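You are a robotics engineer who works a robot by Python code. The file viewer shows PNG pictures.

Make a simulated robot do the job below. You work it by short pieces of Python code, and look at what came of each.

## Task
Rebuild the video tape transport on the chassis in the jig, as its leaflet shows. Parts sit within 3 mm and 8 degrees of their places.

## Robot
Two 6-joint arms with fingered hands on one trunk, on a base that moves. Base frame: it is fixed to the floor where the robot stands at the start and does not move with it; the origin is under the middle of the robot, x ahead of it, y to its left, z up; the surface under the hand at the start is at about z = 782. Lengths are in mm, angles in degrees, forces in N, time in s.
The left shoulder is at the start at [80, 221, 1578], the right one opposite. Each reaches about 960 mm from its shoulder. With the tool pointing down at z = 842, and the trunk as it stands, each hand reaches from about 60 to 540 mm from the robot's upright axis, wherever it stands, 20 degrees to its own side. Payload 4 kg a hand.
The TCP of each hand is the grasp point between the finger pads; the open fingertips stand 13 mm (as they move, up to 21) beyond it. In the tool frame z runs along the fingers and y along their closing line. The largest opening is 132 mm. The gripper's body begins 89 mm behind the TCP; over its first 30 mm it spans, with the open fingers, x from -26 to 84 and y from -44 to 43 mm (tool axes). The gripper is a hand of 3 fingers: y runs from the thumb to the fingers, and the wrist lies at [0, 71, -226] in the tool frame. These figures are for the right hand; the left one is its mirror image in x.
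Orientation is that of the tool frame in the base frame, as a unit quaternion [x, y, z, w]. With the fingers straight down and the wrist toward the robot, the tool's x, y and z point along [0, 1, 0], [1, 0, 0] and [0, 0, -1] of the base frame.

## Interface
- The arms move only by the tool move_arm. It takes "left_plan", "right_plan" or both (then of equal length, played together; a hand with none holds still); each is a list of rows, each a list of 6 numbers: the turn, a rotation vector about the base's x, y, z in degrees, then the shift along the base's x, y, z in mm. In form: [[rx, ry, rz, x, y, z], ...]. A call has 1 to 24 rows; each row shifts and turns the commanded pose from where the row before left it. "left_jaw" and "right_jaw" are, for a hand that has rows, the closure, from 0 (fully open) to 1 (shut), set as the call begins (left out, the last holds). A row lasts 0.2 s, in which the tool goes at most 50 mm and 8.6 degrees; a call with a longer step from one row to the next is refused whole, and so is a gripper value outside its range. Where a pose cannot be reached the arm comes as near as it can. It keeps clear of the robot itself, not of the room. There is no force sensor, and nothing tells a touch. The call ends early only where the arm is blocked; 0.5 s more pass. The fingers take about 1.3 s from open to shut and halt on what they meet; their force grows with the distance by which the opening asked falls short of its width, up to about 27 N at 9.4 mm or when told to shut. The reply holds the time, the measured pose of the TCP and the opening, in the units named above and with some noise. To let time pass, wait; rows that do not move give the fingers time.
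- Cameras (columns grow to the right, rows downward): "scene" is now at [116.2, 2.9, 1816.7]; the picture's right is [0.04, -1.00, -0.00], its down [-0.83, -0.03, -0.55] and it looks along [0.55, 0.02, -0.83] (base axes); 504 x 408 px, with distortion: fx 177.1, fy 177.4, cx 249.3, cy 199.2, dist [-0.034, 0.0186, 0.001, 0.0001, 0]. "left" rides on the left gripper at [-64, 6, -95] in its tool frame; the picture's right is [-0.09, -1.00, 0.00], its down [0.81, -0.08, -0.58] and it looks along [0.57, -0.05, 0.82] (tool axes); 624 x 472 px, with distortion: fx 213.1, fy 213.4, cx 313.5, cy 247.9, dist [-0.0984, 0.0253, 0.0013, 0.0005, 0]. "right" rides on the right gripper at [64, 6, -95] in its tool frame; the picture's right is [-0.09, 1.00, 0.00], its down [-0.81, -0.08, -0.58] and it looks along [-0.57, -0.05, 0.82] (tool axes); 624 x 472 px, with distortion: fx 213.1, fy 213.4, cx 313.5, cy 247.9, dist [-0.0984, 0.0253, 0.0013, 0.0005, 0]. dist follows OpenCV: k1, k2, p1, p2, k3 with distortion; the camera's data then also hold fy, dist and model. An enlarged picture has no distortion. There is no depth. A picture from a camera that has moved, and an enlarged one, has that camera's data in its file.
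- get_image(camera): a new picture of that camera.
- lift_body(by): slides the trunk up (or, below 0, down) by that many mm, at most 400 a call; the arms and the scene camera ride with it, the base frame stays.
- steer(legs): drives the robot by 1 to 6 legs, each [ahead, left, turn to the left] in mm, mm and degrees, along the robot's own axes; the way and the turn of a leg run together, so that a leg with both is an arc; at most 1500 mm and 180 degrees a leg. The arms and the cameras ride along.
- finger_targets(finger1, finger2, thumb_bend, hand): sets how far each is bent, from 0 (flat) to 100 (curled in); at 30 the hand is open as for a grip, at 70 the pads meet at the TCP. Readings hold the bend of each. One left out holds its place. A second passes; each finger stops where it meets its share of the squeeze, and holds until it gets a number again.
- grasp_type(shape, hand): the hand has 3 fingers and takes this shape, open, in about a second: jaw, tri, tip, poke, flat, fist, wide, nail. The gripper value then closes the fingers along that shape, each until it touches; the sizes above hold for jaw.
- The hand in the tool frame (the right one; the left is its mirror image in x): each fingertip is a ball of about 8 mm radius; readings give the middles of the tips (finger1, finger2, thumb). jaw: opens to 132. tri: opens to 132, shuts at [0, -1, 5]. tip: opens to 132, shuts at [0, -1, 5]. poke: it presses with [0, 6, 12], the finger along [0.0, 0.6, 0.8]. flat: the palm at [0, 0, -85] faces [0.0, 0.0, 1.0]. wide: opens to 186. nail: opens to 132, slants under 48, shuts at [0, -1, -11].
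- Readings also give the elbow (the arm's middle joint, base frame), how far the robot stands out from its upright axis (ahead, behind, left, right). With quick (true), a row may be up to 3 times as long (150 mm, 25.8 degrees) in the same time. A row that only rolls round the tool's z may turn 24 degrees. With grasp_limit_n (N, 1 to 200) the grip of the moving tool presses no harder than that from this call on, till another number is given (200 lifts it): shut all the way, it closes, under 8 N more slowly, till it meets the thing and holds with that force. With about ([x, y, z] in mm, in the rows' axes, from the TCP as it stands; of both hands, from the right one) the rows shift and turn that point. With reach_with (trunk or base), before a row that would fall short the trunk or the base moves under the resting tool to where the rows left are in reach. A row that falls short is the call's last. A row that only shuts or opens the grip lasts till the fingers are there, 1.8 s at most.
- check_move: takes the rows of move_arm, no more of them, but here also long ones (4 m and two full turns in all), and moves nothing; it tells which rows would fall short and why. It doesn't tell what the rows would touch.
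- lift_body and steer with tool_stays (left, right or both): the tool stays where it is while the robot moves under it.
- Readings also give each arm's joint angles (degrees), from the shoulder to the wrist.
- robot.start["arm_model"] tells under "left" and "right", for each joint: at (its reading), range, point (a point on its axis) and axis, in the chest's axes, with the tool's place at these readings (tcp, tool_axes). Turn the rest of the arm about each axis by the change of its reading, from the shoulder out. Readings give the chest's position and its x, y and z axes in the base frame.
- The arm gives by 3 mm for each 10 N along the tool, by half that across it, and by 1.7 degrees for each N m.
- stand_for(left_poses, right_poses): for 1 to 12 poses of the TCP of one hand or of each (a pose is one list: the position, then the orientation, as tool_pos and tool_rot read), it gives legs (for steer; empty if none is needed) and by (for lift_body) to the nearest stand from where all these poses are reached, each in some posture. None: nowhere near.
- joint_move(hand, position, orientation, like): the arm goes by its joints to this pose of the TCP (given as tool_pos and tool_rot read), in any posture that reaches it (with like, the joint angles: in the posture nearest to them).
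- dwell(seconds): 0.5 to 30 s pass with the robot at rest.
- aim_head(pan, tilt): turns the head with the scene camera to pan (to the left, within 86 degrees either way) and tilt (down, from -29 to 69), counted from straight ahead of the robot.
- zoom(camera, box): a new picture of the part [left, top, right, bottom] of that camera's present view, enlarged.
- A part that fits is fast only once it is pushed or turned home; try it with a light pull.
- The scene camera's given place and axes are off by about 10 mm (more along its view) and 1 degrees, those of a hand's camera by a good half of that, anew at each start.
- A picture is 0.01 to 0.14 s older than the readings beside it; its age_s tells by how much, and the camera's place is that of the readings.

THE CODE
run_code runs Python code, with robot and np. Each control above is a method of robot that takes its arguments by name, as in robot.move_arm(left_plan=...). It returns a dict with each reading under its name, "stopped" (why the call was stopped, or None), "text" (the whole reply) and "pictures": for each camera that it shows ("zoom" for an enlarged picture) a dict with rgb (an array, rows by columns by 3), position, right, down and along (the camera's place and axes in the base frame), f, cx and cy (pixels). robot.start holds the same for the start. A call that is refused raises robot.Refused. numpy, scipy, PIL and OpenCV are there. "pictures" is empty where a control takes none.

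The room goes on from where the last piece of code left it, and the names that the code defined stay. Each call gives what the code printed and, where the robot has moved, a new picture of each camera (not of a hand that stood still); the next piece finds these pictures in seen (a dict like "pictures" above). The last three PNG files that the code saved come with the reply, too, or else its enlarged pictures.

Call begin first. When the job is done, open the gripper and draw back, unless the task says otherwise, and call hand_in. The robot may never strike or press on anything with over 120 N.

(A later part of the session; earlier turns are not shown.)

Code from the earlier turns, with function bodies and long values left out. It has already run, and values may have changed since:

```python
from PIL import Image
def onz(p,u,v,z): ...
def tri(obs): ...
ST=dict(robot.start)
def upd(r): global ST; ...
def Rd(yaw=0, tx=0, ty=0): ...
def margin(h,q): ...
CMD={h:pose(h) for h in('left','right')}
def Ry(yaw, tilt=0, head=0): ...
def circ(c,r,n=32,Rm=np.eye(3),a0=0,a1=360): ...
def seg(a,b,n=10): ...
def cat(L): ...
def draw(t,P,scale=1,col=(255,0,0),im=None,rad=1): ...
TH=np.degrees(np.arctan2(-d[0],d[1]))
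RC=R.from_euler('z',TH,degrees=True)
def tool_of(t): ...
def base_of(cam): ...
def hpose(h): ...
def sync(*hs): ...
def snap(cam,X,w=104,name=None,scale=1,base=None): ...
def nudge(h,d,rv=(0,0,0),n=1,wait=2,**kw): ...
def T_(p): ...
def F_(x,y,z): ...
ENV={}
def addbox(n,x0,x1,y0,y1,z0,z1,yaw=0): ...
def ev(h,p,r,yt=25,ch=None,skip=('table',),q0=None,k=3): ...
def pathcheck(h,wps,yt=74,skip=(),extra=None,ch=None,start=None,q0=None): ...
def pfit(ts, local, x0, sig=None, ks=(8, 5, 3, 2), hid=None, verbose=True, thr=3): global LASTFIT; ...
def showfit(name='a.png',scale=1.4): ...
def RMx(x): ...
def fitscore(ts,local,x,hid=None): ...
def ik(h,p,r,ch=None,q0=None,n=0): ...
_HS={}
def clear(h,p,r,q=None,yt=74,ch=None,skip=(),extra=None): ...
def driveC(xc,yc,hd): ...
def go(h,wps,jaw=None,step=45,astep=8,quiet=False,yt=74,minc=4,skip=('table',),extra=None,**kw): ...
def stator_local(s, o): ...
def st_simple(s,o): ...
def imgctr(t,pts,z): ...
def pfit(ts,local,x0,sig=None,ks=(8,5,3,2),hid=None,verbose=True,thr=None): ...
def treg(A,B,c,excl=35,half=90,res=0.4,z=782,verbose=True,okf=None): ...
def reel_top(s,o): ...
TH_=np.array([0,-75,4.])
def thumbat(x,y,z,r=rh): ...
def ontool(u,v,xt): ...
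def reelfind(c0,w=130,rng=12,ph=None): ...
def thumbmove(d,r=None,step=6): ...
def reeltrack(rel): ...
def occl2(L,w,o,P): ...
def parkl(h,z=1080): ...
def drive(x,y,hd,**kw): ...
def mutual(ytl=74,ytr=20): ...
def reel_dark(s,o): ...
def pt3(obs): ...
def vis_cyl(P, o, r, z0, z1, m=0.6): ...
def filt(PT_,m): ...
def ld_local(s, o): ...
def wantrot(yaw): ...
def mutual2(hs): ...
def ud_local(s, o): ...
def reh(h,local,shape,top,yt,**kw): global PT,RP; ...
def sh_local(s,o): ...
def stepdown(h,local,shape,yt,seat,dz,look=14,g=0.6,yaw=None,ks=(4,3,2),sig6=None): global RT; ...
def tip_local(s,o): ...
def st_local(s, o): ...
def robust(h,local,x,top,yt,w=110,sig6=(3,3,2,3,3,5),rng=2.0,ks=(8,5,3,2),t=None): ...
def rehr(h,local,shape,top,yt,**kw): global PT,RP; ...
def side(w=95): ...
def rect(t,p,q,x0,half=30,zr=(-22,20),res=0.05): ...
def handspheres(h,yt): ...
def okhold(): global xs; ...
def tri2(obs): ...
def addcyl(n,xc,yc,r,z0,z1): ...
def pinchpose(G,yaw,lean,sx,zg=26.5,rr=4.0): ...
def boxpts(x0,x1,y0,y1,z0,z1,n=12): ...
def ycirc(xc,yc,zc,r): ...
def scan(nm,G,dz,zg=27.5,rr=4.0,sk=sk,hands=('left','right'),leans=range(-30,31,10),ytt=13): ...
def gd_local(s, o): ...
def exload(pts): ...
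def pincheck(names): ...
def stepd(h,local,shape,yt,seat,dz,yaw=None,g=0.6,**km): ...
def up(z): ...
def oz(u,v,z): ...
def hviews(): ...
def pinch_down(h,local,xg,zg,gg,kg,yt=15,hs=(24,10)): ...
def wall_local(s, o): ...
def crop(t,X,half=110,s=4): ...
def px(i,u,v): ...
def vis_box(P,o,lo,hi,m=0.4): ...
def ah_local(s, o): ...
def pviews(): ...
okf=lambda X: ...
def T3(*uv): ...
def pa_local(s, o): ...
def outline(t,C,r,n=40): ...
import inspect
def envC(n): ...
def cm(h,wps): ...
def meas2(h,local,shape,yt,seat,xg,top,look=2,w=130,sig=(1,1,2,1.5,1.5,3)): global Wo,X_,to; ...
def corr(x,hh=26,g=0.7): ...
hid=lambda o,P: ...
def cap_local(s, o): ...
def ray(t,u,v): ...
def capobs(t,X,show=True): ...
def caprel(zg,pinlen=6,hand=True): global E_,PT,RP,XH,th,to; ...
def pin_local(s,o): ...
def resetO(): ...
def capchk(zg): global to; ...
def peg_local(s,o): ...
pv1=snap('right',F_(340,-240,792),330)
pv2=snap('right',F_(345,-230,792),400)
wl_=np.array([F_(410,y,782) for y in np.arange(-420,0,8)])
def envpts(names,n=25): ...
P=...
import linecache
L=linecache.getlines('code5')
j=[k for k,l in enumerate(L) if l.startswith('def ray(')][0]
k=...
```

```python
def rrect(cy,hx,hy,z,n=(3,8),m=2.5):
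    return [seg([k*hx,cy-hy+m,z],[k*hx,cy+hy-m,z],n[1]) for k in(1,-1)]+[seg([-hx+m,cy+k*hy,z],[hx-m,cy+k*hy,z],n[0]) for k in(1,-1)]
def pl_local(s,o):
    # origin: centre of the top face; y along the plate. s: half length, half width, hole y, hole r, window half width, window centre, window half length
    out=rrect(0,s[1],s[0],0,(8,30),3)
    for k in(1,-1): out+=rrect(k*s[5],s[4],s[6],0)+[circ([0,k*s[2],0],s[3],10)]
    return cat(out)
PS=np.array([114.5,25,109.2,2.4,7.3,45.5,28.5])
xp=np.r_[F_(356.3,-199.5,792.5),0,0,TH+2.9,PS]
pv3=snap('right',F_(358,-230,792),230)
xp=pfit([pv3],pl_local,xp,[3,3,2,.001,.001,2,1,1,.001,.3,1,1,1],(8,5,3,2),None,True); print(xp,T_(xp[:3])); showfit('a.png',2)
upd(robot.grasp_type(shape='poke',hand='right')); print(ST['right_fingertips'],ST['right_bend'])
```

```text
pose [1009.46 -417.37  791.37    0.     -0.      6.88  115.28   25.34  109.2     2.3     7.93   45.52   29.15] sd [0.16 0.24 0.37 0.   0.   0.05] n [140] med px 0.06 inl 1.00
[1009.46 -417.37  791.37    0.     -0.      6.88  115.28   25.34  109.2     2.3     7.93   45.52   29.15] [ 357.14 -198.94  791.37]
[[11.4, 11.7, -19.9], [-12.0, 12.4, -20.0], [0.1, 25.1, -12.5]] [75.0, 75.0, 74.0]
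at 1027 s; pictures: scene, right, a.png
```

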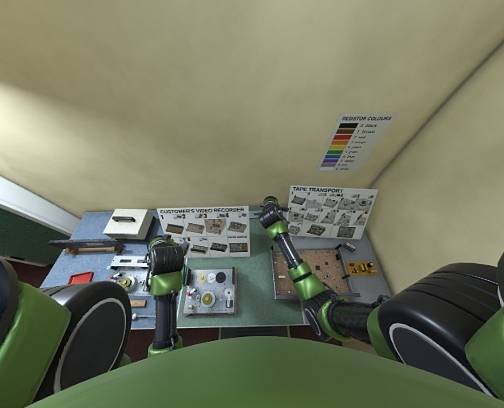

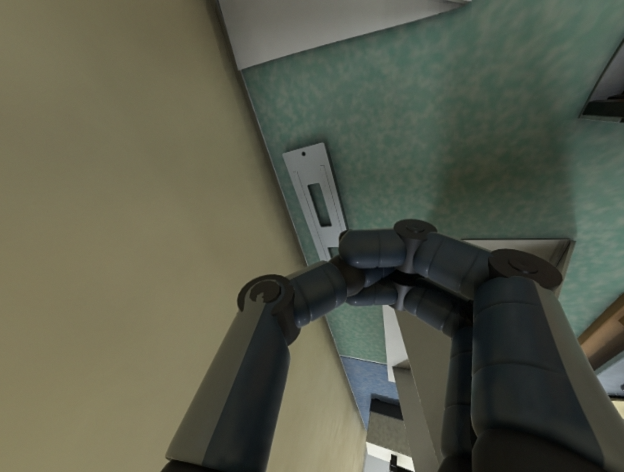

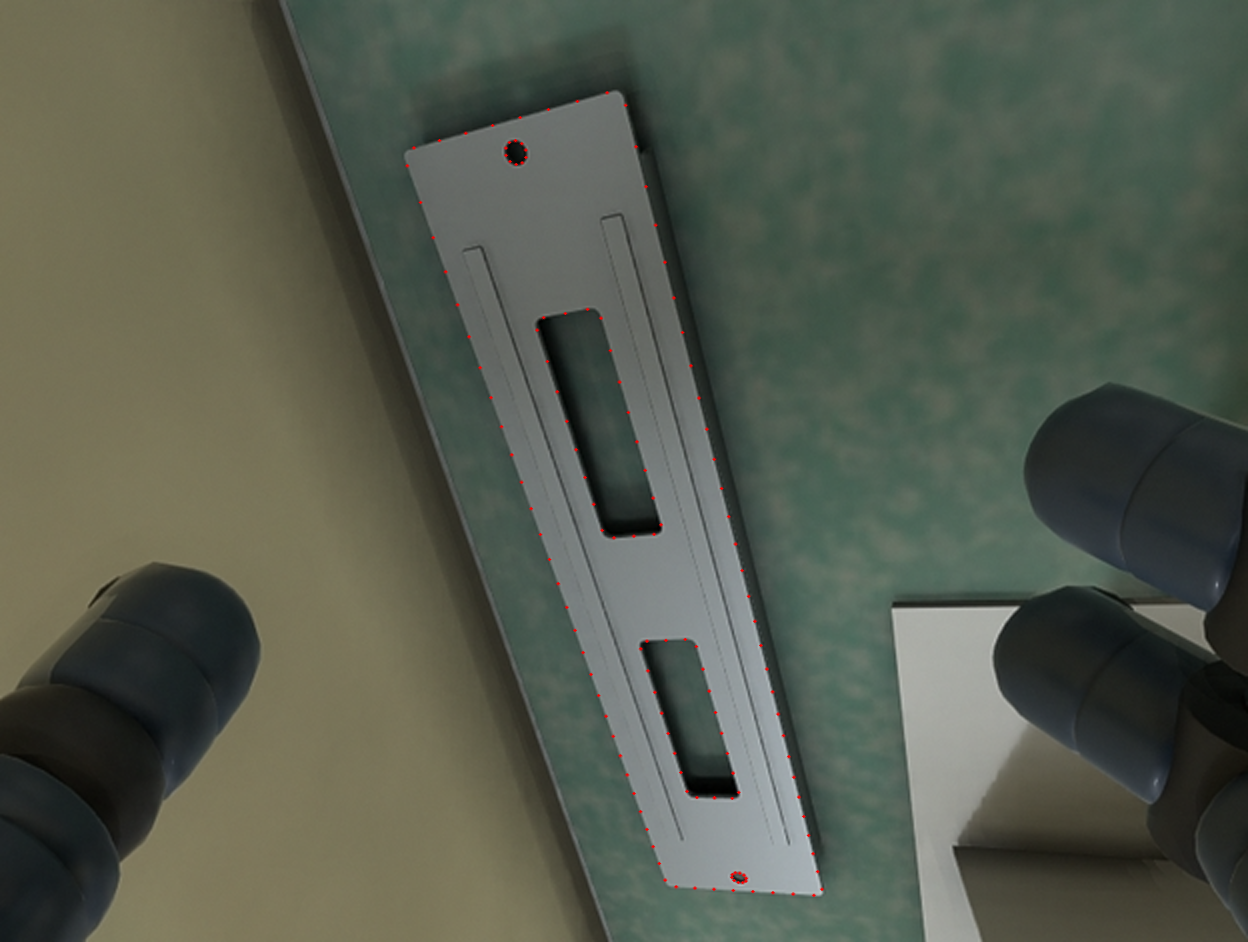

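```python
upd(robot.dwell(seconds=1.5)); print(ST['right_fingertips'],ST['right_bend'],ST['right_shape'],ST['right_gripper_width'])
r=robot.get_image(camera='right'); Image.fromarray(r['pictures']['right']['rgb']).resize((1248,944)).save('a.png')
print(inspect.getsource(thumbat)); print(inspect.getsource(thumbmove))
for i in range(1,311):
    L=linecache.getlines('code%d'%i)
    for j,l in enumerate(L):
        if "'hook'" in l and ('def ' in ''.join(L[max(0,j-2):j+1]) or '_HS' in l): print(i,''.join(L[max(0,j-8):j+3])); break
```

```text
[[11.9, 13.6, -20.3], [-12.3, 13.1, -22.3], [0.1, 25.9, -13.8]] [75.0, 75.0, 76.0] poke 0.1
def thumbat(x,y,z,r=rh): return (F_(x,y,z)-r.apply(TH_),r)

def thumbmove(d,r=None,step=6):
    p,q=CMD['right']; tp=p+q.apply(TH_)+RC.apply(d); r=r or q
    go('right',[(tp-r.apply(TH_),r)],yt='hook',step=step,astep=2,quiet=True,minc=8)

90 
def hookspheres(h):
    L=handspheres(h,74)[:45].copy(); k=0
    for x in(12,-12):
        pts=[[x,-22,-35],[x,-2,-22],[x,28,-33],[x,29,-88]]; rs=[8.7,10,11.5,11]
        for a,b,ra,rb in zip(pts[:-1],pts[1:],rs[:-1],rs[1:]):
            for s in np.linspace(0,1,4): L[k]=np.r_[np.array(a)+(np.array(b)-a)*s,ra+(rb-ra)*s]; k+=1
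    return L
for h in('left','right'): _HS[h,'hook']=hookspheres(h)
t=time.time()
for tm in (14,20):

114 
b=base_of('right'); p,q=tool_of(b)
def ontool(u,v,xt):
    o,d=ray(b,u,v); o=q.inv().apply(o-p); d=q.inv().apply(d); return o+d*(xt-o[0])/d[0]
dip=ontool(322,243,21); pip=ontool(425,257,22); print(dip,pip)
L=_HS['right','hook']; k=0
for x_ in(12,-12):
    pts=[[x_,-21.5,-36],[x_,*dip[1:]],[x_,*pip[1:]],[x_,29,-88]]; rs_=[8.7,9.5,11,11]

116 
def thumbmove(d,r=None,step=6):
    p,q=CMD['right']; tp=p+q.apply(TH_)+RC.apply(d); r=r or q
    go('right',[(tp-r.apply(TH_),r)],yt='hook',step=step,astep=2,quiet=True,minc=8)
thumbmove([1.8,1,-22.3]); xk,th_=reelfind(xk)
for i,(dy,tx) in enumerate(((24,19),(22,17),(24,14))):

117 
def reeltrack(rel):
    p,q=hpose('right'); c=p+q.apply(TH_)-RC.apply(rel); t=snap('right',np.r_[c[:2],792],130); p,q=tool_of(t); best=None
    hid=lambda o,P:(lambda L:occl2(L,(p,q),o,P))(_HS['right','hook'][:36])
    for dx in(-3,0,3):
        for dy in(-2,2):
at 1028 s; pictures: scene, a.png
```

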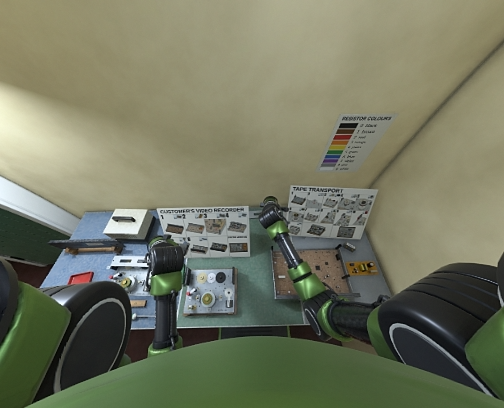

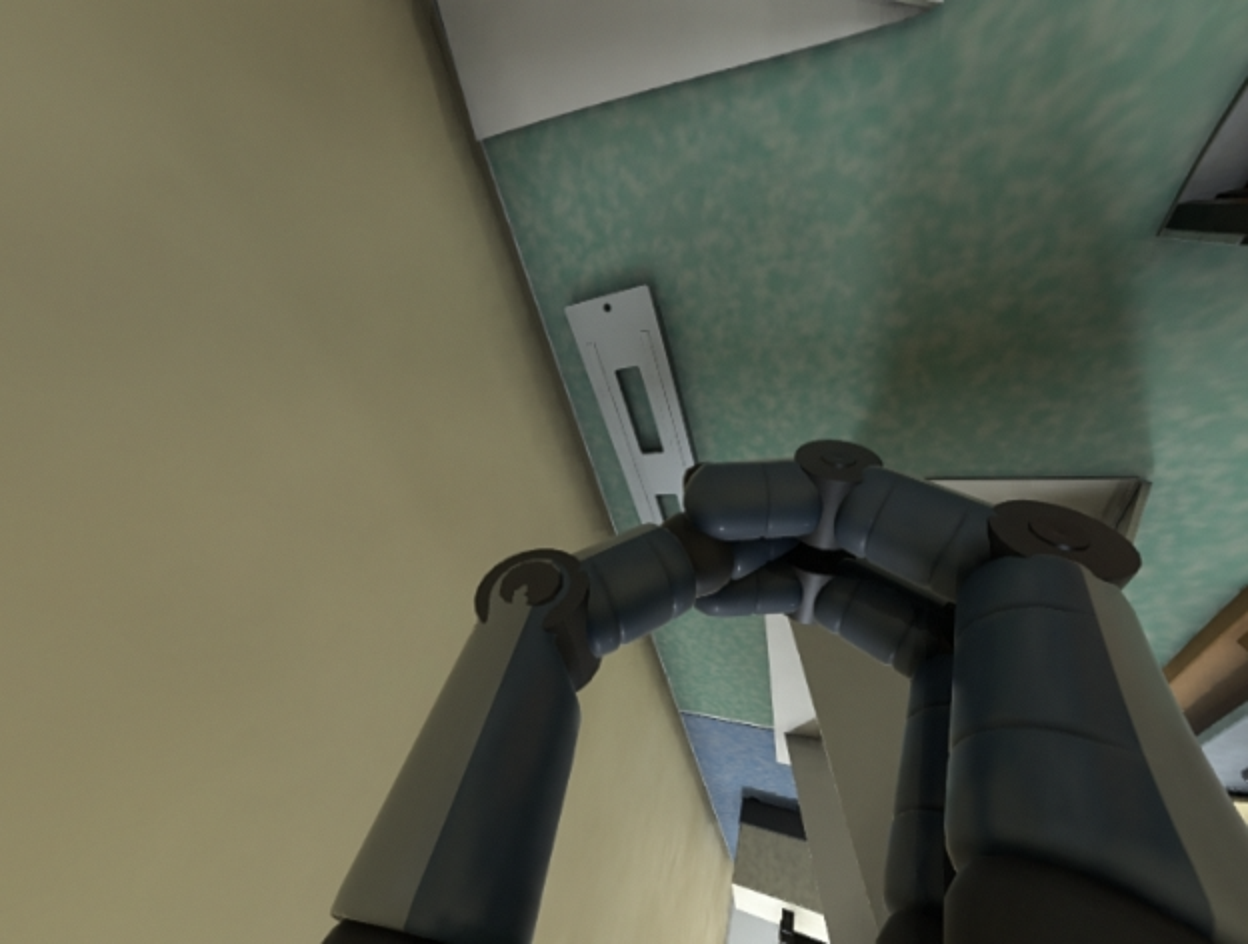

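```python
upd(robot.grasp_type(shape='jaw',hand='right')); sync(); print(ST['right_fingertips'],TH_)
addbox('s1strut2',215,290,-104,-96,782,1002)
PS=xp[6:].copy()
res=[]
for phi in (20,35,50,65,80):   # plate turned so that its right end comes to the front
    for cx in (180,220,260,290,320):
        row=[]
        for cy in (-230,-250,-270,-290):
            best=None
            for yw in (180-phi,-phi):
                r=Rd(yw+TH); p=F_(cx,cy,797)
                c=clear('right',p,r,None,42,None,('table',))[0]
                if best is None or c[0]>best[0]: best=(c[0],yw,c[1],c[2][:3])
            row.append(best)
        print(phi,cx,row)
```

```text
[[12.8, 68.8, 7.1], [-12.1, 71.7, 5.8], [0.4, -71.0, 6.2]] [  0. -75.   4.]
20 180 [(-1.8, 160, 's1board', 'pal'), (17.6, 160, 's1board', 'pal'), (20.2, 160, 'vcrpost', 'fin'), (11.5, -20, 'vcr', 'fin')]
20 220 [(-1.8, -20, 's1board', 'pal'), (17.9, 160, 's1board', 'fla'), (29.1, -20, 's1board', 'cam'), (20.9, -20, 'vcrpost', 'fin')]
20 260 [(19.1, -20, 's1base', 'fin'), (35.5, -20, 's1board', 'pal'), (50.6, -20, 's1board', 'pal'), (52.3, -20, 'vcrpost', 'fin')]
20 290 [(19.1, -20, 's1base', 'fin'), (38.6, -20, 's1base', 'fin'), (47.3, -20, 'wall', 'fla'), (47.3, -20, 'wall', 'fla')]
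20 320 [(17.3, -20, 'wall', 'fla'), (19.2, 160, 'wall', 'fin'), (19.2, 160, 'wall', 'fin'), (17.3, -20, 'wall', 'fla')]
35 180 [(-6.7, -35, 's1board', 'pal'), (9.8, 145, 's1board', 'fin'), (29.8, 145, 's1board', 'fin'), (21.5, -35, 'vcrpost', 'fin')]
35 220 [(-3.0, -35, 's1board', 'pal'), (14.6, -35, 's1board', 'pal'), (33.5, -35, 's1board', 'pal'), (37.2, -35, 'vcrpost', 'fin')]
35 260 [(9.7, -35, 's1base', 'fin'), (28.5, -35, 's1base', 'fin'), (47.3, -35, 's1base', 'fin'), (49.3, -35, 's2board', 'fla')]
35 290 [(9.7, -35, 's1base', 'fin'), (28.5, -35, 's1base', 'fin'), (47.3, -35, 's1base', 'fin'), (42.9, -35, 's2board', 'fla')]
35 320 [(9.7, -35, 's1base', 'fin'), (21.9, -35, 'wall', 'fla'), (26.7, 145, 'wall', 'fin'), (21.9, -35, 'wall', 'fla')]
50 180 [(-6.7, 130, 's1board', 'pal'), (3.8, 130, 's1board', 'fin'), (22.4, 130, 's1board', 'fin'), (30.8, -50, 'vcrpost', 'fin')]
50 220 [(-1.9, -50, 's1board', 'pal'), (14.2, -50, 's1board', 'pal'), (32.5, -50, 's1board', 'pal'), (35.2, 130, 's2board', 'fin')]
50 260 [(2.6, -50, 's1base', 'fin'), (20.4, -50, 's1base', 'fin'), (38.6, -50, 's1base', 'fin'), (41.1, -50, 's2board', 'fin')]
50 290 [(2.6, -50, 's1base', 'fin'), (20.4, -50, 's1base', 'fin'), (38.6, -50, 's1base', 'fin'), (43.9, 130, 's1board', 'fla')]
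50 320 [(2.6, -50, 's1base', 'fin'), (13.6, 130, 's1base', 'fin'), (30.3, 130, 's1base', 'fin'), (32.6, 130, 's2board', 'cam')]
65 180 [(-9.9, 115, 's1board', 'fin'), (6.5, 115, 's1board', 'fin'), (22.9, 115, 's1board', 'fin'), (33.7, -65, 's1board', 'fin')]
65 220 [(-2.0, -65, 's1board', 'pal'), (14.8, -65, 's1base', 'fin'), (32.4, -65, 's1base', 'fin'), (30.8, -65, 's2board', 'fin')]
65 260 [(-1.1, -65, 's1base', 'fin'), (14.8, -65, 's1base', 'fin'), (32.4, -65, 's1base', 'fin'), (32.5, 115, 's1board', 'fla')]
65 290 [(-1.1, -65, 's1base', 'fin'), (14.8, -65, 's1base', 'fin'), (30.3, -65, 'wall', 'cam'), (42.7, 115, 's1board', 'fla')]
65 320 [(2.5, 115, 's1base', 'fin'), (13.8, 115, 's1base', 'fin'), (27.8, 115, 's1base', 'fin'), (41.3, 115, 'wall', 'pal')]
80 180 [(-6.2, 100, 's1board', 'pal'), (5.6, -80, 's1board', 'fin'), (21.6, 100, 's1board', 'fin'), (32.4, 100, 'vcrpost', 'cam')]
80 220 [(-3.0, -80, 's1board', 'pal'), (11.8, -80, 's1base', 'fin'), (29.0, -80, 's1base', 'fin'), (32.0, -80, 's2board', 'fin')]
80 260 [(-1.7, -80, 's1base', 'fin'), (11.8, -80, 's1base', 'fin'), (29.0, -80, 's1base', 'fin'), (28.0, -80, 's2board', 'fin')]
80 290 [(-1.7, -80, 's1base', 'fin'), (11.8, -80, 's1base', 'fin'), (25.5, 100, 's1base', 'fin'), (37.8, 100, 's2board', 'fin')]
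80 320 [(-1.2, 100, 's1base', 'fin'), (13.1, 100, 's1base', 'fin'), (29.0, 100, 's1base', 'fin'), (45.6, 100, 'wall', 'pal')]
at 1029 s; pictures: scene, right
```

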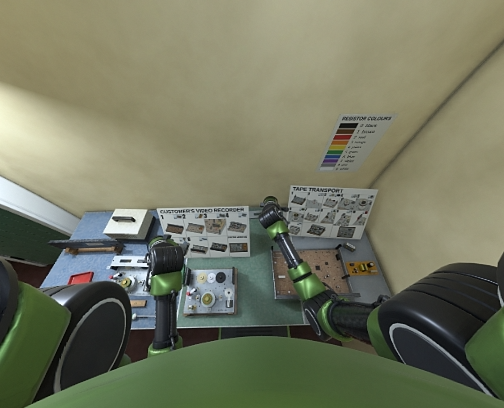

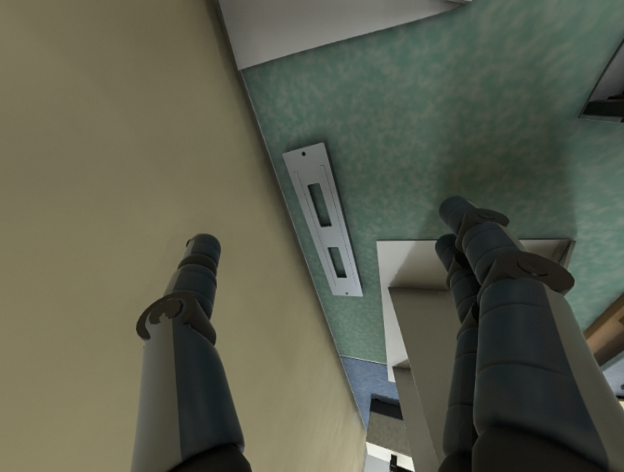

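```python
from scipy.optimize import minimize
def simdrag(c,phi,path,att=np.array([0,-66.5])):
    # c: centre (C frame), phi: yaw deg; path: thumb points
    S=np.array([[sx*24.5,y] for sx in(1,-1) for y in np.linspace(-100,100,11)]); out=[]; c=np.array(c,float); a=np.radians(phi)
    rot=lambda a:np.array([[np.cos(a),-np.sin(a)],[np.sin(a),np.cos(a)]])
    for tgt in path:
        t0=c+rot(a)@att; n=max(1,int(np.linalg.norm(tgt-t0)/2))
        for s in np.linspace(0,1,n+1)[1:]:
            tp=t0+(np.array(tgt)-t0)*s; old=c+S@rot(a).T
            ws=np.radians(np.linspace(-2,2,161)); cost=[np.linalg.norm(tp+(S-att)@rot(a+w).T-old,axis=1).sum() for w in ws]
            a+=ws[int(np.argmin(cost))]; c=tp-rot(a)@att
            cor=c+np.array([[25.3,115],[-25.3,115],[25.3,-115],[-25.3,-115]])@rot(a).T
            k=rot(a).T@(np.array([299,-188])-c); dk=np.hypot(max(abs(k[0])-25.3,0),max(abs(k[1])-115,0))
            out.append((*c,np.degrees(a),cor[:,0].max(),cor[:,1].min(),dk))
        o=np.array(out); print(' thumb',tgt,'centre',c.round(0),'yaw %.0f'%np.degrees(a),'max x %.0f min y %.0f corner gap %.0f'%(o[:,3].max(),o[:,4].min(),o[:,5].min()),
             'grip',clear('right',F_(*c,797),Rd(180+np.degrees(a)+TH),None,42,None,('table',))[0])
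    return c,np.degrees(a)
c0=T_(xp[:3])[:2]; ph0=xp[5]-TH
for path in [[(360,-266),(335,-300),(290,-325),(265,-330)],[(360,-266),(320,-295),(280,-315),(250,-320)],[(360,-266),(345,-310),(300,-325),(260,-325)]]:
    simdrag(c0,ph0,[np.array(p,float) for p in path]); print()
def bestth(x,y,z=794):
    res=[]
    for yw in range(130,206,10):
        for tx in (0,8,16):
            for hd in ((0,) if tx==0 else (-60,-30,0,30,60)):
                r=Ry(yw+TH,tx,hd+TH); p=F_(x,y,z)-r.apply(TH_); s=ik('right',p,r,None,q0=ST['right_joint angles'])
                if not s or margin('right',s[0])<10: continue
                L=_HS['right','hook'][:24]; low=((p+r.apply(L[:,:3]))[:,2]-L[:,3]).min()
                if low<796: continue
                c=clear('right',p,r,s[0],'hook',None,('table',))[0]; res.append((c,yw,tx,hd,round(low),round(margin('right',s[0]))))
    return sorted(res,reverse=True)[:3]
for xy in [(360,-255),(360,-266),(335,-300),(320,-295),(290,-325),(280,-315),(260,-325)]: print(xy,bestth(*xy))
```

```text
thumb [ 360. -266.] centre [ 357. -200.] yaw 3 max x 388 min y -316 corner gap 32 grip (-21.4, 'wall', 'finger')
 thumb [ 335. -300.] centre [ 344. -234.] yaw -8 max x 388 min y -351 corner gap 26 grip (-8.0, 'wall', 'finger')
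 thumb [ 290. -325.] centre [ 317. -264.] yaw -24 max x 388 min y -380 corner gap 22 grip (23.8, 'wall', 'finger')
 thumb [ 265. -330.] centre [ 301. -274.] yaw -33 max x 388 min y -384 corner gap 22 grip (35.0, 's2board', 'camera')

 thumb [ 360. -266.] centre [ 357. -200.] yaw 3 max x 388 min y -316 corner gap 32 grip (-21.4, 'wall', 'finger')
 thumb [ 320. -295.] centre [ 336. -230.] yaw -14 max x 388 min y -348 corner gap 21 grip (1.4, 'wall', 'finger')
 thumb [ 280. -315.] centre [ 311. -256.] yaw -27 max x 389 min y -370 corner gap 16 grip (28.9, 's1base', 'finger')
 thumb [ 250. -320.] centre [ 290. -267.] yaw -37 max x 389 min y -374 corner gap 16 grip (26.8, 's1board', 'flange')

 thumb [ 360. -266.] centre [ 357. -200.] yaw 3 max x 388 min y -316 corner gap 32 grip (-21.4, 'wall', 'finger')
 thumb [ 345. -310.] centre [ 349. -244.] yaw -4 max x 388 min y -360 corner gap 29 grip (-13.9, 'wall', 'finger')
 thumb [ 300. -325.] centre [ 325. -263.] yaw -22 max x 391 min y -379 corner gap 26 grip (15.2, 'wall', 'finger')
 thumb [ 260. -325.] centre [ 300. -272.] yaw -37 max x 392 min y -380 corner gap 26 grip (35.3, 's1board', 'flange')

(360, -255) [((34.7, 's1board', 'flange'), 170, 16, 30, 798, 62), ((32.4, 's2board', 'camera'), 190, 8, -30, 808, 17), ((30.0, 's2board', 'camera'), 180, 8, 30, 807, 31)]
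(360, -266) [((35.6, 's2board', 'camera'), 160, 16, 60, 809, 57), ((29.4, 's2board', 'camera'), 170, 8, 60, 812, 40), ((29.2, 's2board', 'camera'), 190, 16, -30, 798, 32)]
(335, -300) [((43.8, 's1board', 'wrist'), 150, 16, 30, 803, 67), ((37.3, 's2board', 'camera'), 150, 16, 60, 812, 64), ((35.5, 's2board', 'camera'), 160, 8, 30, 809, 57)]
(320, -295) [((50.5, 's2board', 'camera'), 150, 16, 60, 812, 66), ((46.1, 's1board', 'flange'), 160, 8, 30, 809, 59), ((45.2, 's2board', 'camera'), 160, 16, 30, 800, 66)]
(290, -325) [((41.8, 'vcrpost', 'camera'), 140, 8, 60, 817, 55), ((41.4, 'vcrpost', 'finger'), 150, 0, 0, 817, 56), ((38.7, 'vcrpost', 'camera'), 140, 16, 60, 816, 63)]
(280, -315) [((35.7, 'vcrpost', 'finger'), 150, 0, 0, 817, 54), ((32.4, 'vcrpost', 'camera'), 140, 8, 60, 817, 54), ((30.2, 'vcrpost', 'camera'), 130, 8, 60, 819, 47)]
(260, -325) [((30.2, 'vcrpost', 'finger'), 140, 0, 0, 817, 47), ((26.1, 'vcrpost', 'camera'), 130, 8, 60, 819, 46), ((23.2, 'vcrpost', 'camera'), 130, 16, 60, 820, 53)]
at 1029 s; pictures: none, as the robot has not moved
```

```python
upd(robot.finger_targets(finger1=100,finger2=100,thumb_bend=30,hand='right')); upd(robot.dwell(seconds=1)); print(ST['right_fingertips'],ST['right_bend'])
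rh=Ry(157+TH,11,50+TH)
for xy in [(360,-258),(360,-266),(335,-300),(290,-323),(268,-327)]:
    w=thumbat(*xy,795,rh); print(xy,ev('right',*w,'hook',k=3))
sync(); print(pathcheck('right',[thumbat(358,-262,900,rh),thumbat(360,-260,830,rh)],'hook',('table',)))
```

```text
[[11.9, 28.7, 9.8], [-12.2, 29.1, 9.7], [-0.2, -75.0, 3.7]] [56.0, 56.0, 30.0]
(360, -258) ([-25, 12, 0, 63, -37, -44, -108], [(7.4, 's1board', 'wrist'), (40.7, 'wall', 'finger'), (43.6, 's1base', 'finger')])
(360, -266) ([-24, 11, 0, 64, -37, -43, -109], [(13.5, 's1board', 'wrist'), (40.7, 'wall', 'finger'), (49.0, 's1base', 'finger')])
(335, -300) ([-21, 5, 0, 72, -34, -43, -114], [(34.2, 's2board', 'camera'), (53.0, 's1board', 'wrist'), (65.7, 'wall', 'finger')])
(290, -323) ([-20, -3, 0, 81, -33, -43, -116], [(28.5, 'vcrpost', 'finger'), (33.8, 'vcr', 'finger'), (45.7, 's2board', 'finger')])
(268, -327) ([-21, -6, 0, 84, -33, -44, -115], [(6.5, 'vcrpost', 'finger'), (12.2, 'vcr', 'finger'), (39.0, 's2board', 'finger')])
[((19.3, 's1board', 'palm'), 42), ((18.0, 's1board', 'flange'), 52)]
at 1032 s; pictures: scene, right
```

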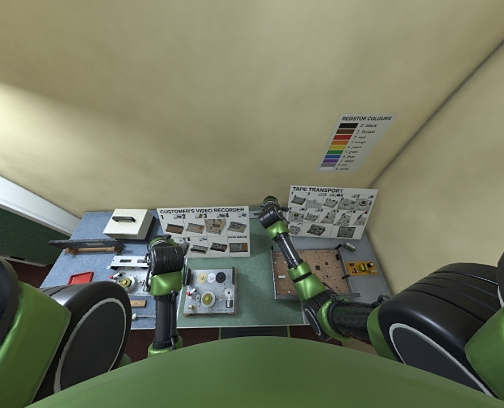

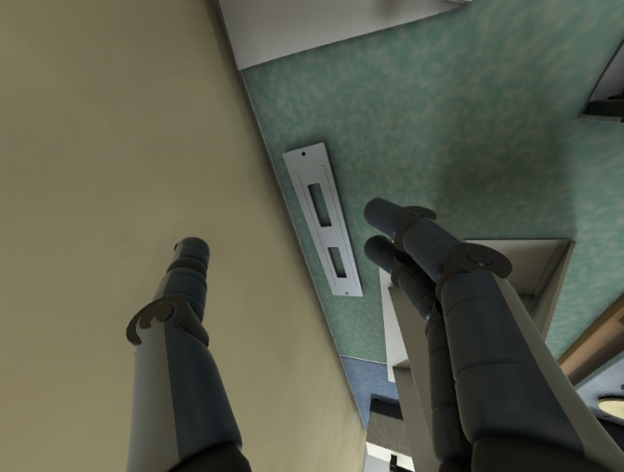

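```python
upd(robot.move_arm(right_plan=[[0]*6],grasp_limit_n=200))
for i in range(3):
    upd(robot.finger_targets(finger1=100,finger2=100,hand='right')); print(ST['right_fingertips'],ST['right_bend'])
    if min(ST['right_bend'][:2])>95: break
print(_HS['right','hook'][:12].round(1))
```

```text
[[11.7, -23.3, -36.6], [-12.3, -23.3, -38.4], [-0.2, -75.0, 3.7]] [96.0, 97.0, 30.0]
[[ 12.  -21.5 -36.    8.7]
 [ 12.  -14.9 -33.5   9. ]
 [ 12.   -8.4 -31.    9.2]
 [ 12.   -1.8 -28.5   9.5]
 [ 12.   -1.8 -28.5   9.5]
 [ 12.    8.5 -33.   10. ]
 [ 12.   18.8 -37.5  10.5]
 [ 12.   29.1 -42.   11. ]
 [ 12.   29.1 -42.   11. ]
 [ 12.   29.  -57.3  11. ]
 [ 12.   29.  -72.7  11. ]
 [ 12.   29.  -88.   11. ]]
at 1034 s; pictures: scene, right
```

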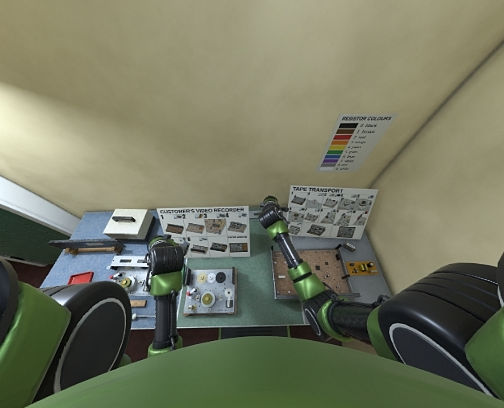

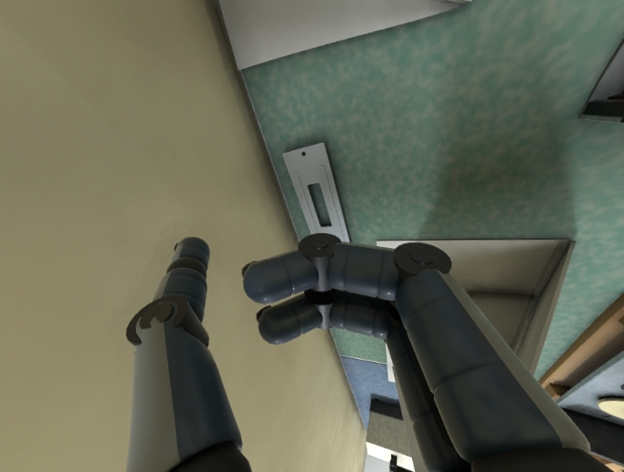

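```python
DP=[((360,-262),Ry(165+TH,14,42+TH)),((335,-300),Ry(153+TH,14,40+TH)),((300,-320),Ry(147+TH,8,45+TH)),((275,-326),Ry(141+TH,4,50+TH))]
for xy,r in DP:
    w=thumbat(*xy,795,r); L=_HS['right','hook'][:24]; print(xy,ev('right',*w,'hook',k=3),round(((w[0]+r.apply(L[:,:3]))[:,2]-L[:,3]).min()))
rh=DP[0][1]
go('right',[thumbat(358,-264,900,rh),thumbat(360,-262,830,rh)],yt='hook',step=20,minc=15)
def occl2(L,pq,o,P,marg=0.5):
    C_=pq[0]+pq[1].apply(L[:,:3]); d=P-o; D_=np.linalg.norm(d,axis=1); d=d/D_[:,None]
    s=d@(C_-o).T; perp=np.sqrt(np.maximum(((C_-o)**2).sum(1)[None]-s**2,0))
    return ((perp<L[:,3][None]+marg)&(s<D_[:,None]+6)).any(1)
def plfit(x0,yt='hook',w=330,look=(0,-30,0),sig=(3,3,2,.001,.001,2),rng=3,arng=(0,),ks=(10,6,4,3,2)):
    global tp_
    t=snap('right',x0[:3]+RMx(x0).apply(look),w); tp_=t; p,q=tool_of(t); L=(_HS['right',yt] if ('right',yt) in _HS else handspheres('right',yt))[:36]
    hid=lambda o,P:occl2(L,(p,q),o,P); best=None
    for da in arng:
      for dx in(0,-rng,rng):
        for dy in(0,-rng,rng):
            xx=x0.copy(); xx[:2]+=[dx,dy]; xx[5]+=da
            try: x1=pfit([t],pl_local,xx,list(sig)+[1e-3]*len(PS),ks,hid,False)
            except Exception: continue
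            s_=fitscore([t],pl_local,x1,hid)
            if best is None or s_>best[0]: best=(s_,x1)
    x=pfit([t],pl_local,best[1],list(sig)+[1e-3]*len(PS),(3,2),hid,False)
    thb=RMx(x).inv().apply(p+q.apply(ST['right_fingertips'][2])-x[:3])
    print('plate C',T_(x[:3]),'yaw C %.1f'%(x[5]-TH),'tilt',x[3:5],'n',int(LASTFIT[0][2].sum()),'score %.0f'%best[0],'thumb in plate',thb); return x,thb
xp,thb=plfit(xp); showfit('a.png',1.8)
```

```text
(360, -262) ([-23, 8, 0, 66, -37, -34, -114], [(33.5, 's1board', 'wrist'), (38.8, 's2board', 'camera'), (40.7, 'wall', 'finger')]) 805
(335, -300) ([-23, 5, 0, 71, -40, -43, -103], [(40.7, 's2board', 'camera'), (50.1, 's1board', 'wrist'), (60.6, 'vcrpost', 'camera')]) 807
(300, -320) ([-24, 3, 0, 75, -38, -54, -104], [(47.2, 'vcrpost', 'camera'), (54.3, 'vcr', 'finger'), (54.9, 's2board', 'finger')]) 814
(275, -326) ([-26, 3, 0, 76, -39, -63, -100], [(36.4, 'vcrpost', 'finger'), (41.3, 'vcr', 'finger'), (46.8, 's2board', 'finger')]) 817
right at [ 943.29 -464.55  825.47] err [0.09 0.96 1.47] [ 0.31 -0.09  0.32] w 57.9 q [-23, 5, 0, 76, -32, -40, -121] t 1036.6
   clearance (32.1, 's1board', 'palm')
plate C [ 356.39 -199.61  792.42] yaw C 2.9 tilt [0. 0.] n 68 score 64 thumb in plate [  0.76 -61.05  39.42]
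at 1037 s; pictures: scene, right, a.png
```

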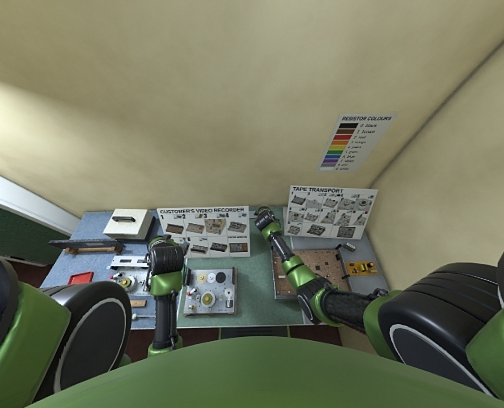

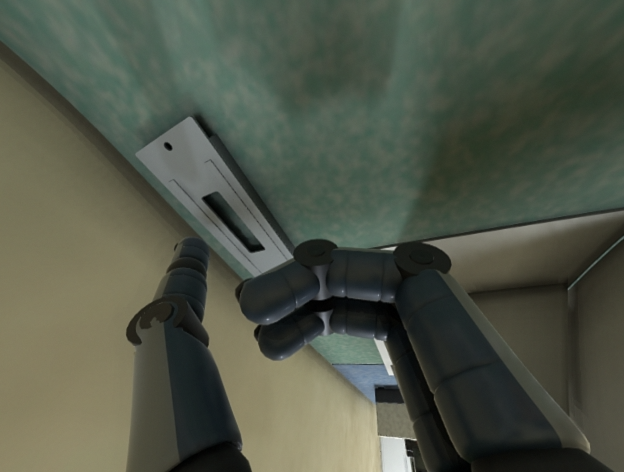

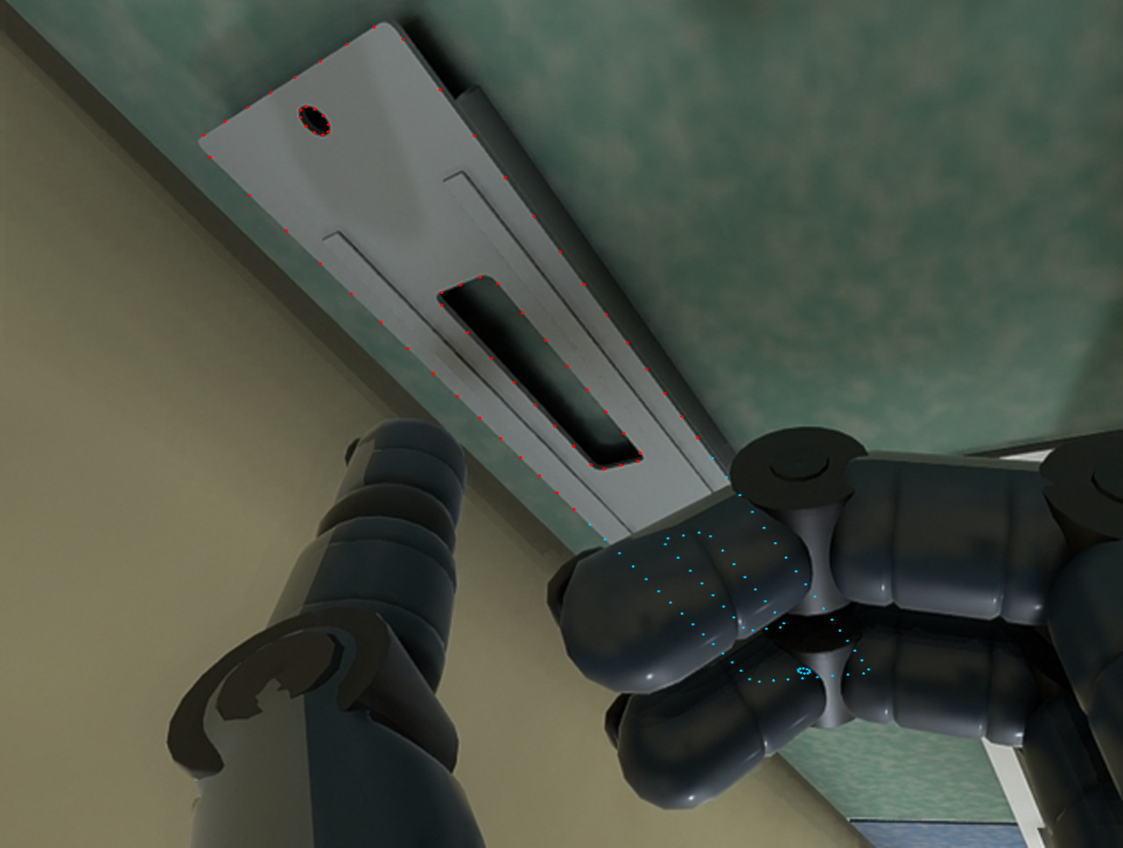

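```python
def thumbto(tgt,x,thb,g=1.0):
    d=RMx(x).apply(np.array(tgt)-thb)*g; print('d',d); nudge('right',d,n=max(1,int(np.linalg.norm(d)/5)))
thumbto([0,-62,14],xp,thb); xp,thb=plfit(xp,rng=1.5)
thumbto([-0.3,-63,4.6],xp,thb); xp,thb=plfit(xp,rng=1.5,w=260,look=(0,-55,0)); showfit('a.png',1.8)
```

```text
d [ -0.64  -1.03 -25.42]
plate C [ 356.65 -199.66  793.06] yaw C 2.8 tilt [0. 0.] n 77 score 62 thumb in plate [  0.99 -62.51  13.05]
d [-1.22 -0.64 -8.45]
plate C [ 356.23 -199.65  792.4 ] yaw C 3.0 tilt [0. 0.] n 75 score 58 thumb in plate [ -0.08 -62.57   5.15]
at 1039 s; pictures: scene, right, a.png
```

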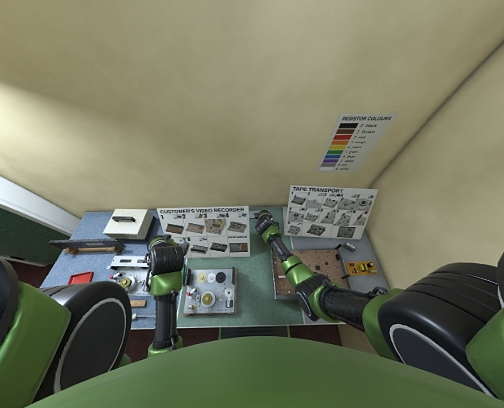

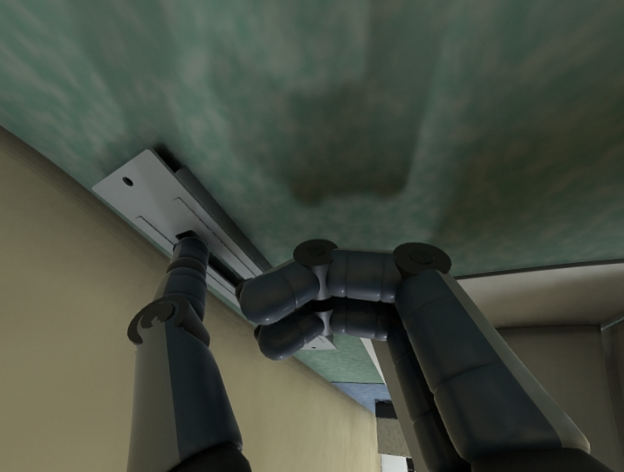

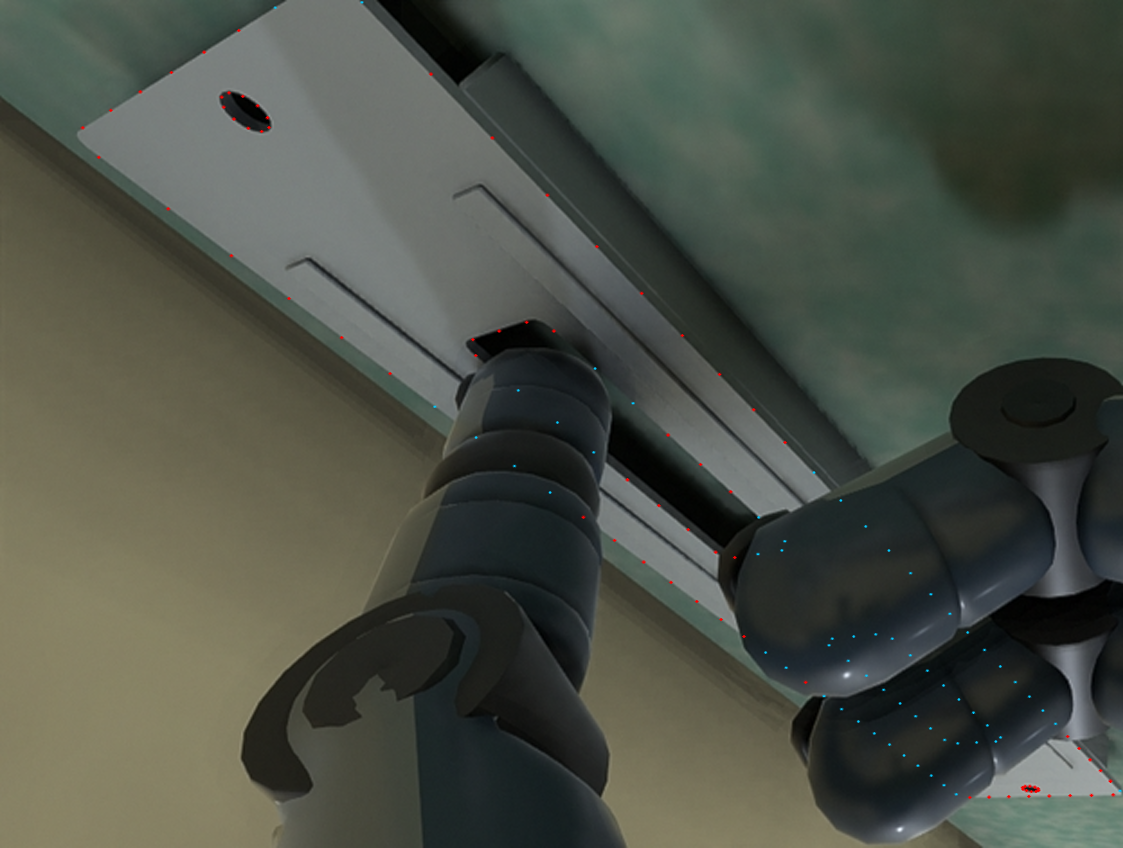

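```python
def tmove(d,r=None,step=5):
    p,q=CMD['right']; tp=p+q.apply(TH_)+RC.apply(d); r=r or q
    go('right',[(tp-r.apply(TH_),r)],yt='hook',step=step,astep=2,quiet=True,minc=12)
def plguess(x,dyaw,rel=(0,-66.5)):
    p,q=hpose('right'); tb=p+q.apply(TH_); x=x.copy(); x[5]+=dyaw; x[:2]=(tb-RMx(x).apply([rel[0],rel[1],0]))[:2]; return x
tmove([0,0,-0.7]); tmove([-9,-16,0],Ry(161+TH,14,41+TH))
xp,thb=plfit(plguess(xp,-3),rng=2,arng=(0,-2,2)); showfit('a.png',1.8)
```

```text
plate C [ 351.86 -210.52  793.61] yaw C 1.1 tilt [0. 0.] n 77 score 62 thumb in plate [ -0.95 -67.82   4.97]
at 1041 s; pictures: scene, right, a.png
```

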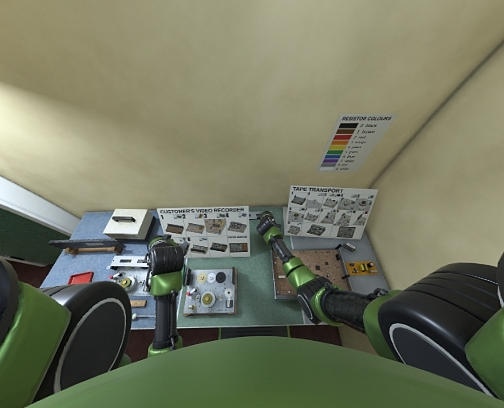

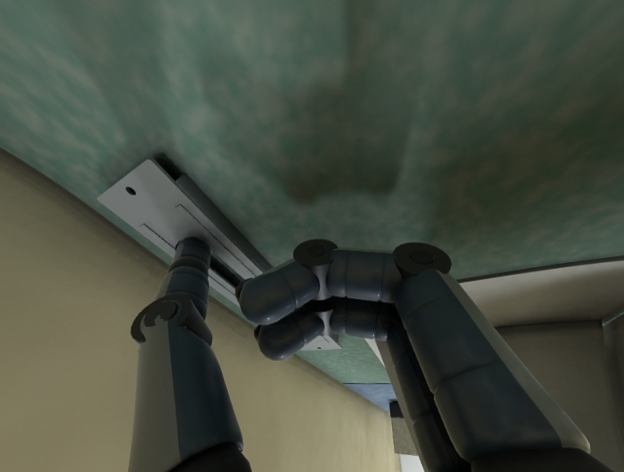

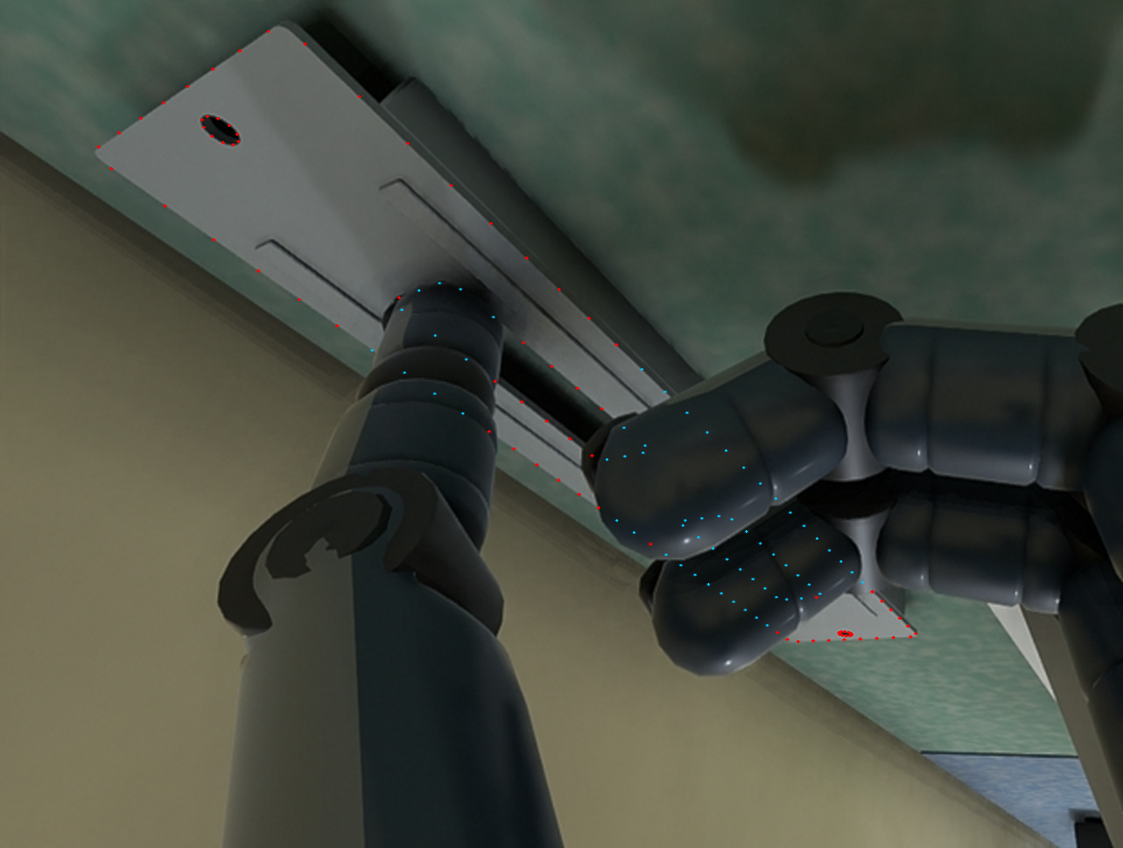

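```python
def plgaps(x):
    c=T_(x[:3])[:2]; a=np.radians(x[5]-TH); Rm=np.array([[np.cos(a),-np.sin(a)],[np.sin(a),np.cos(a)]])
    cor=c+np.array([[25.3,115],[-25.3,115],[25.3,-115],[-25.3,-115]])@Rm.T; k=Rm.T@(np.array([299,-188])-c)
    g2=min(p_[1]-(-382-(p_[0]-220)*17/192) for p_ in cor)
    print('   gap s1 %.0f  s2 %.0f  wall %.0f'%(np.hypot(max(abs(k[0])-25.3,0),max(abs(k[1])-115,0)),g2,410-cor[:,0].max()),'grip',clear('right',F_(*c,797),Rd(180+x[5]),None,42,None,('table',))[0])
def thC(): p,q=CMD['right']; return T_(p+q.apply(TH_))
for tgt,r,dy in [((338,-302),DP[1][1],-5),((318,-315),Ry(150+TH,11,42+TH),-7)]:
    tmove(np.r_[np.array(tgt)-thC()[:2],0],r)
    xp,thb=plfit(plguess(xp,dy,(-1,-67.8)),rng=2,arng=(0,-2.5,2.5)); plgaps(xp)
showfit('a.png',1.8)
```

```text
plate C [ 342.33 -231.4   793.73] yaw C -2.1 tilt [0. 0.] n 69 score 59 thumb in plate [ -1.36 -67.52   4.98]
   gap s1 20  s2 45  wall 38 grip (-6.9, 'wall', 'finger')
plate C [ 326.89 -245.23  794.04] yaw C -6.2 tilt [0. 0.] n 75 score 63 thumb in plate [ -2.12 -67.16   4.78]
   gap s1 9  s2 30  wall 46 grip (8.9, 'wall', 'finger')
at 1044 s; pictures: scene, right, a.png
```

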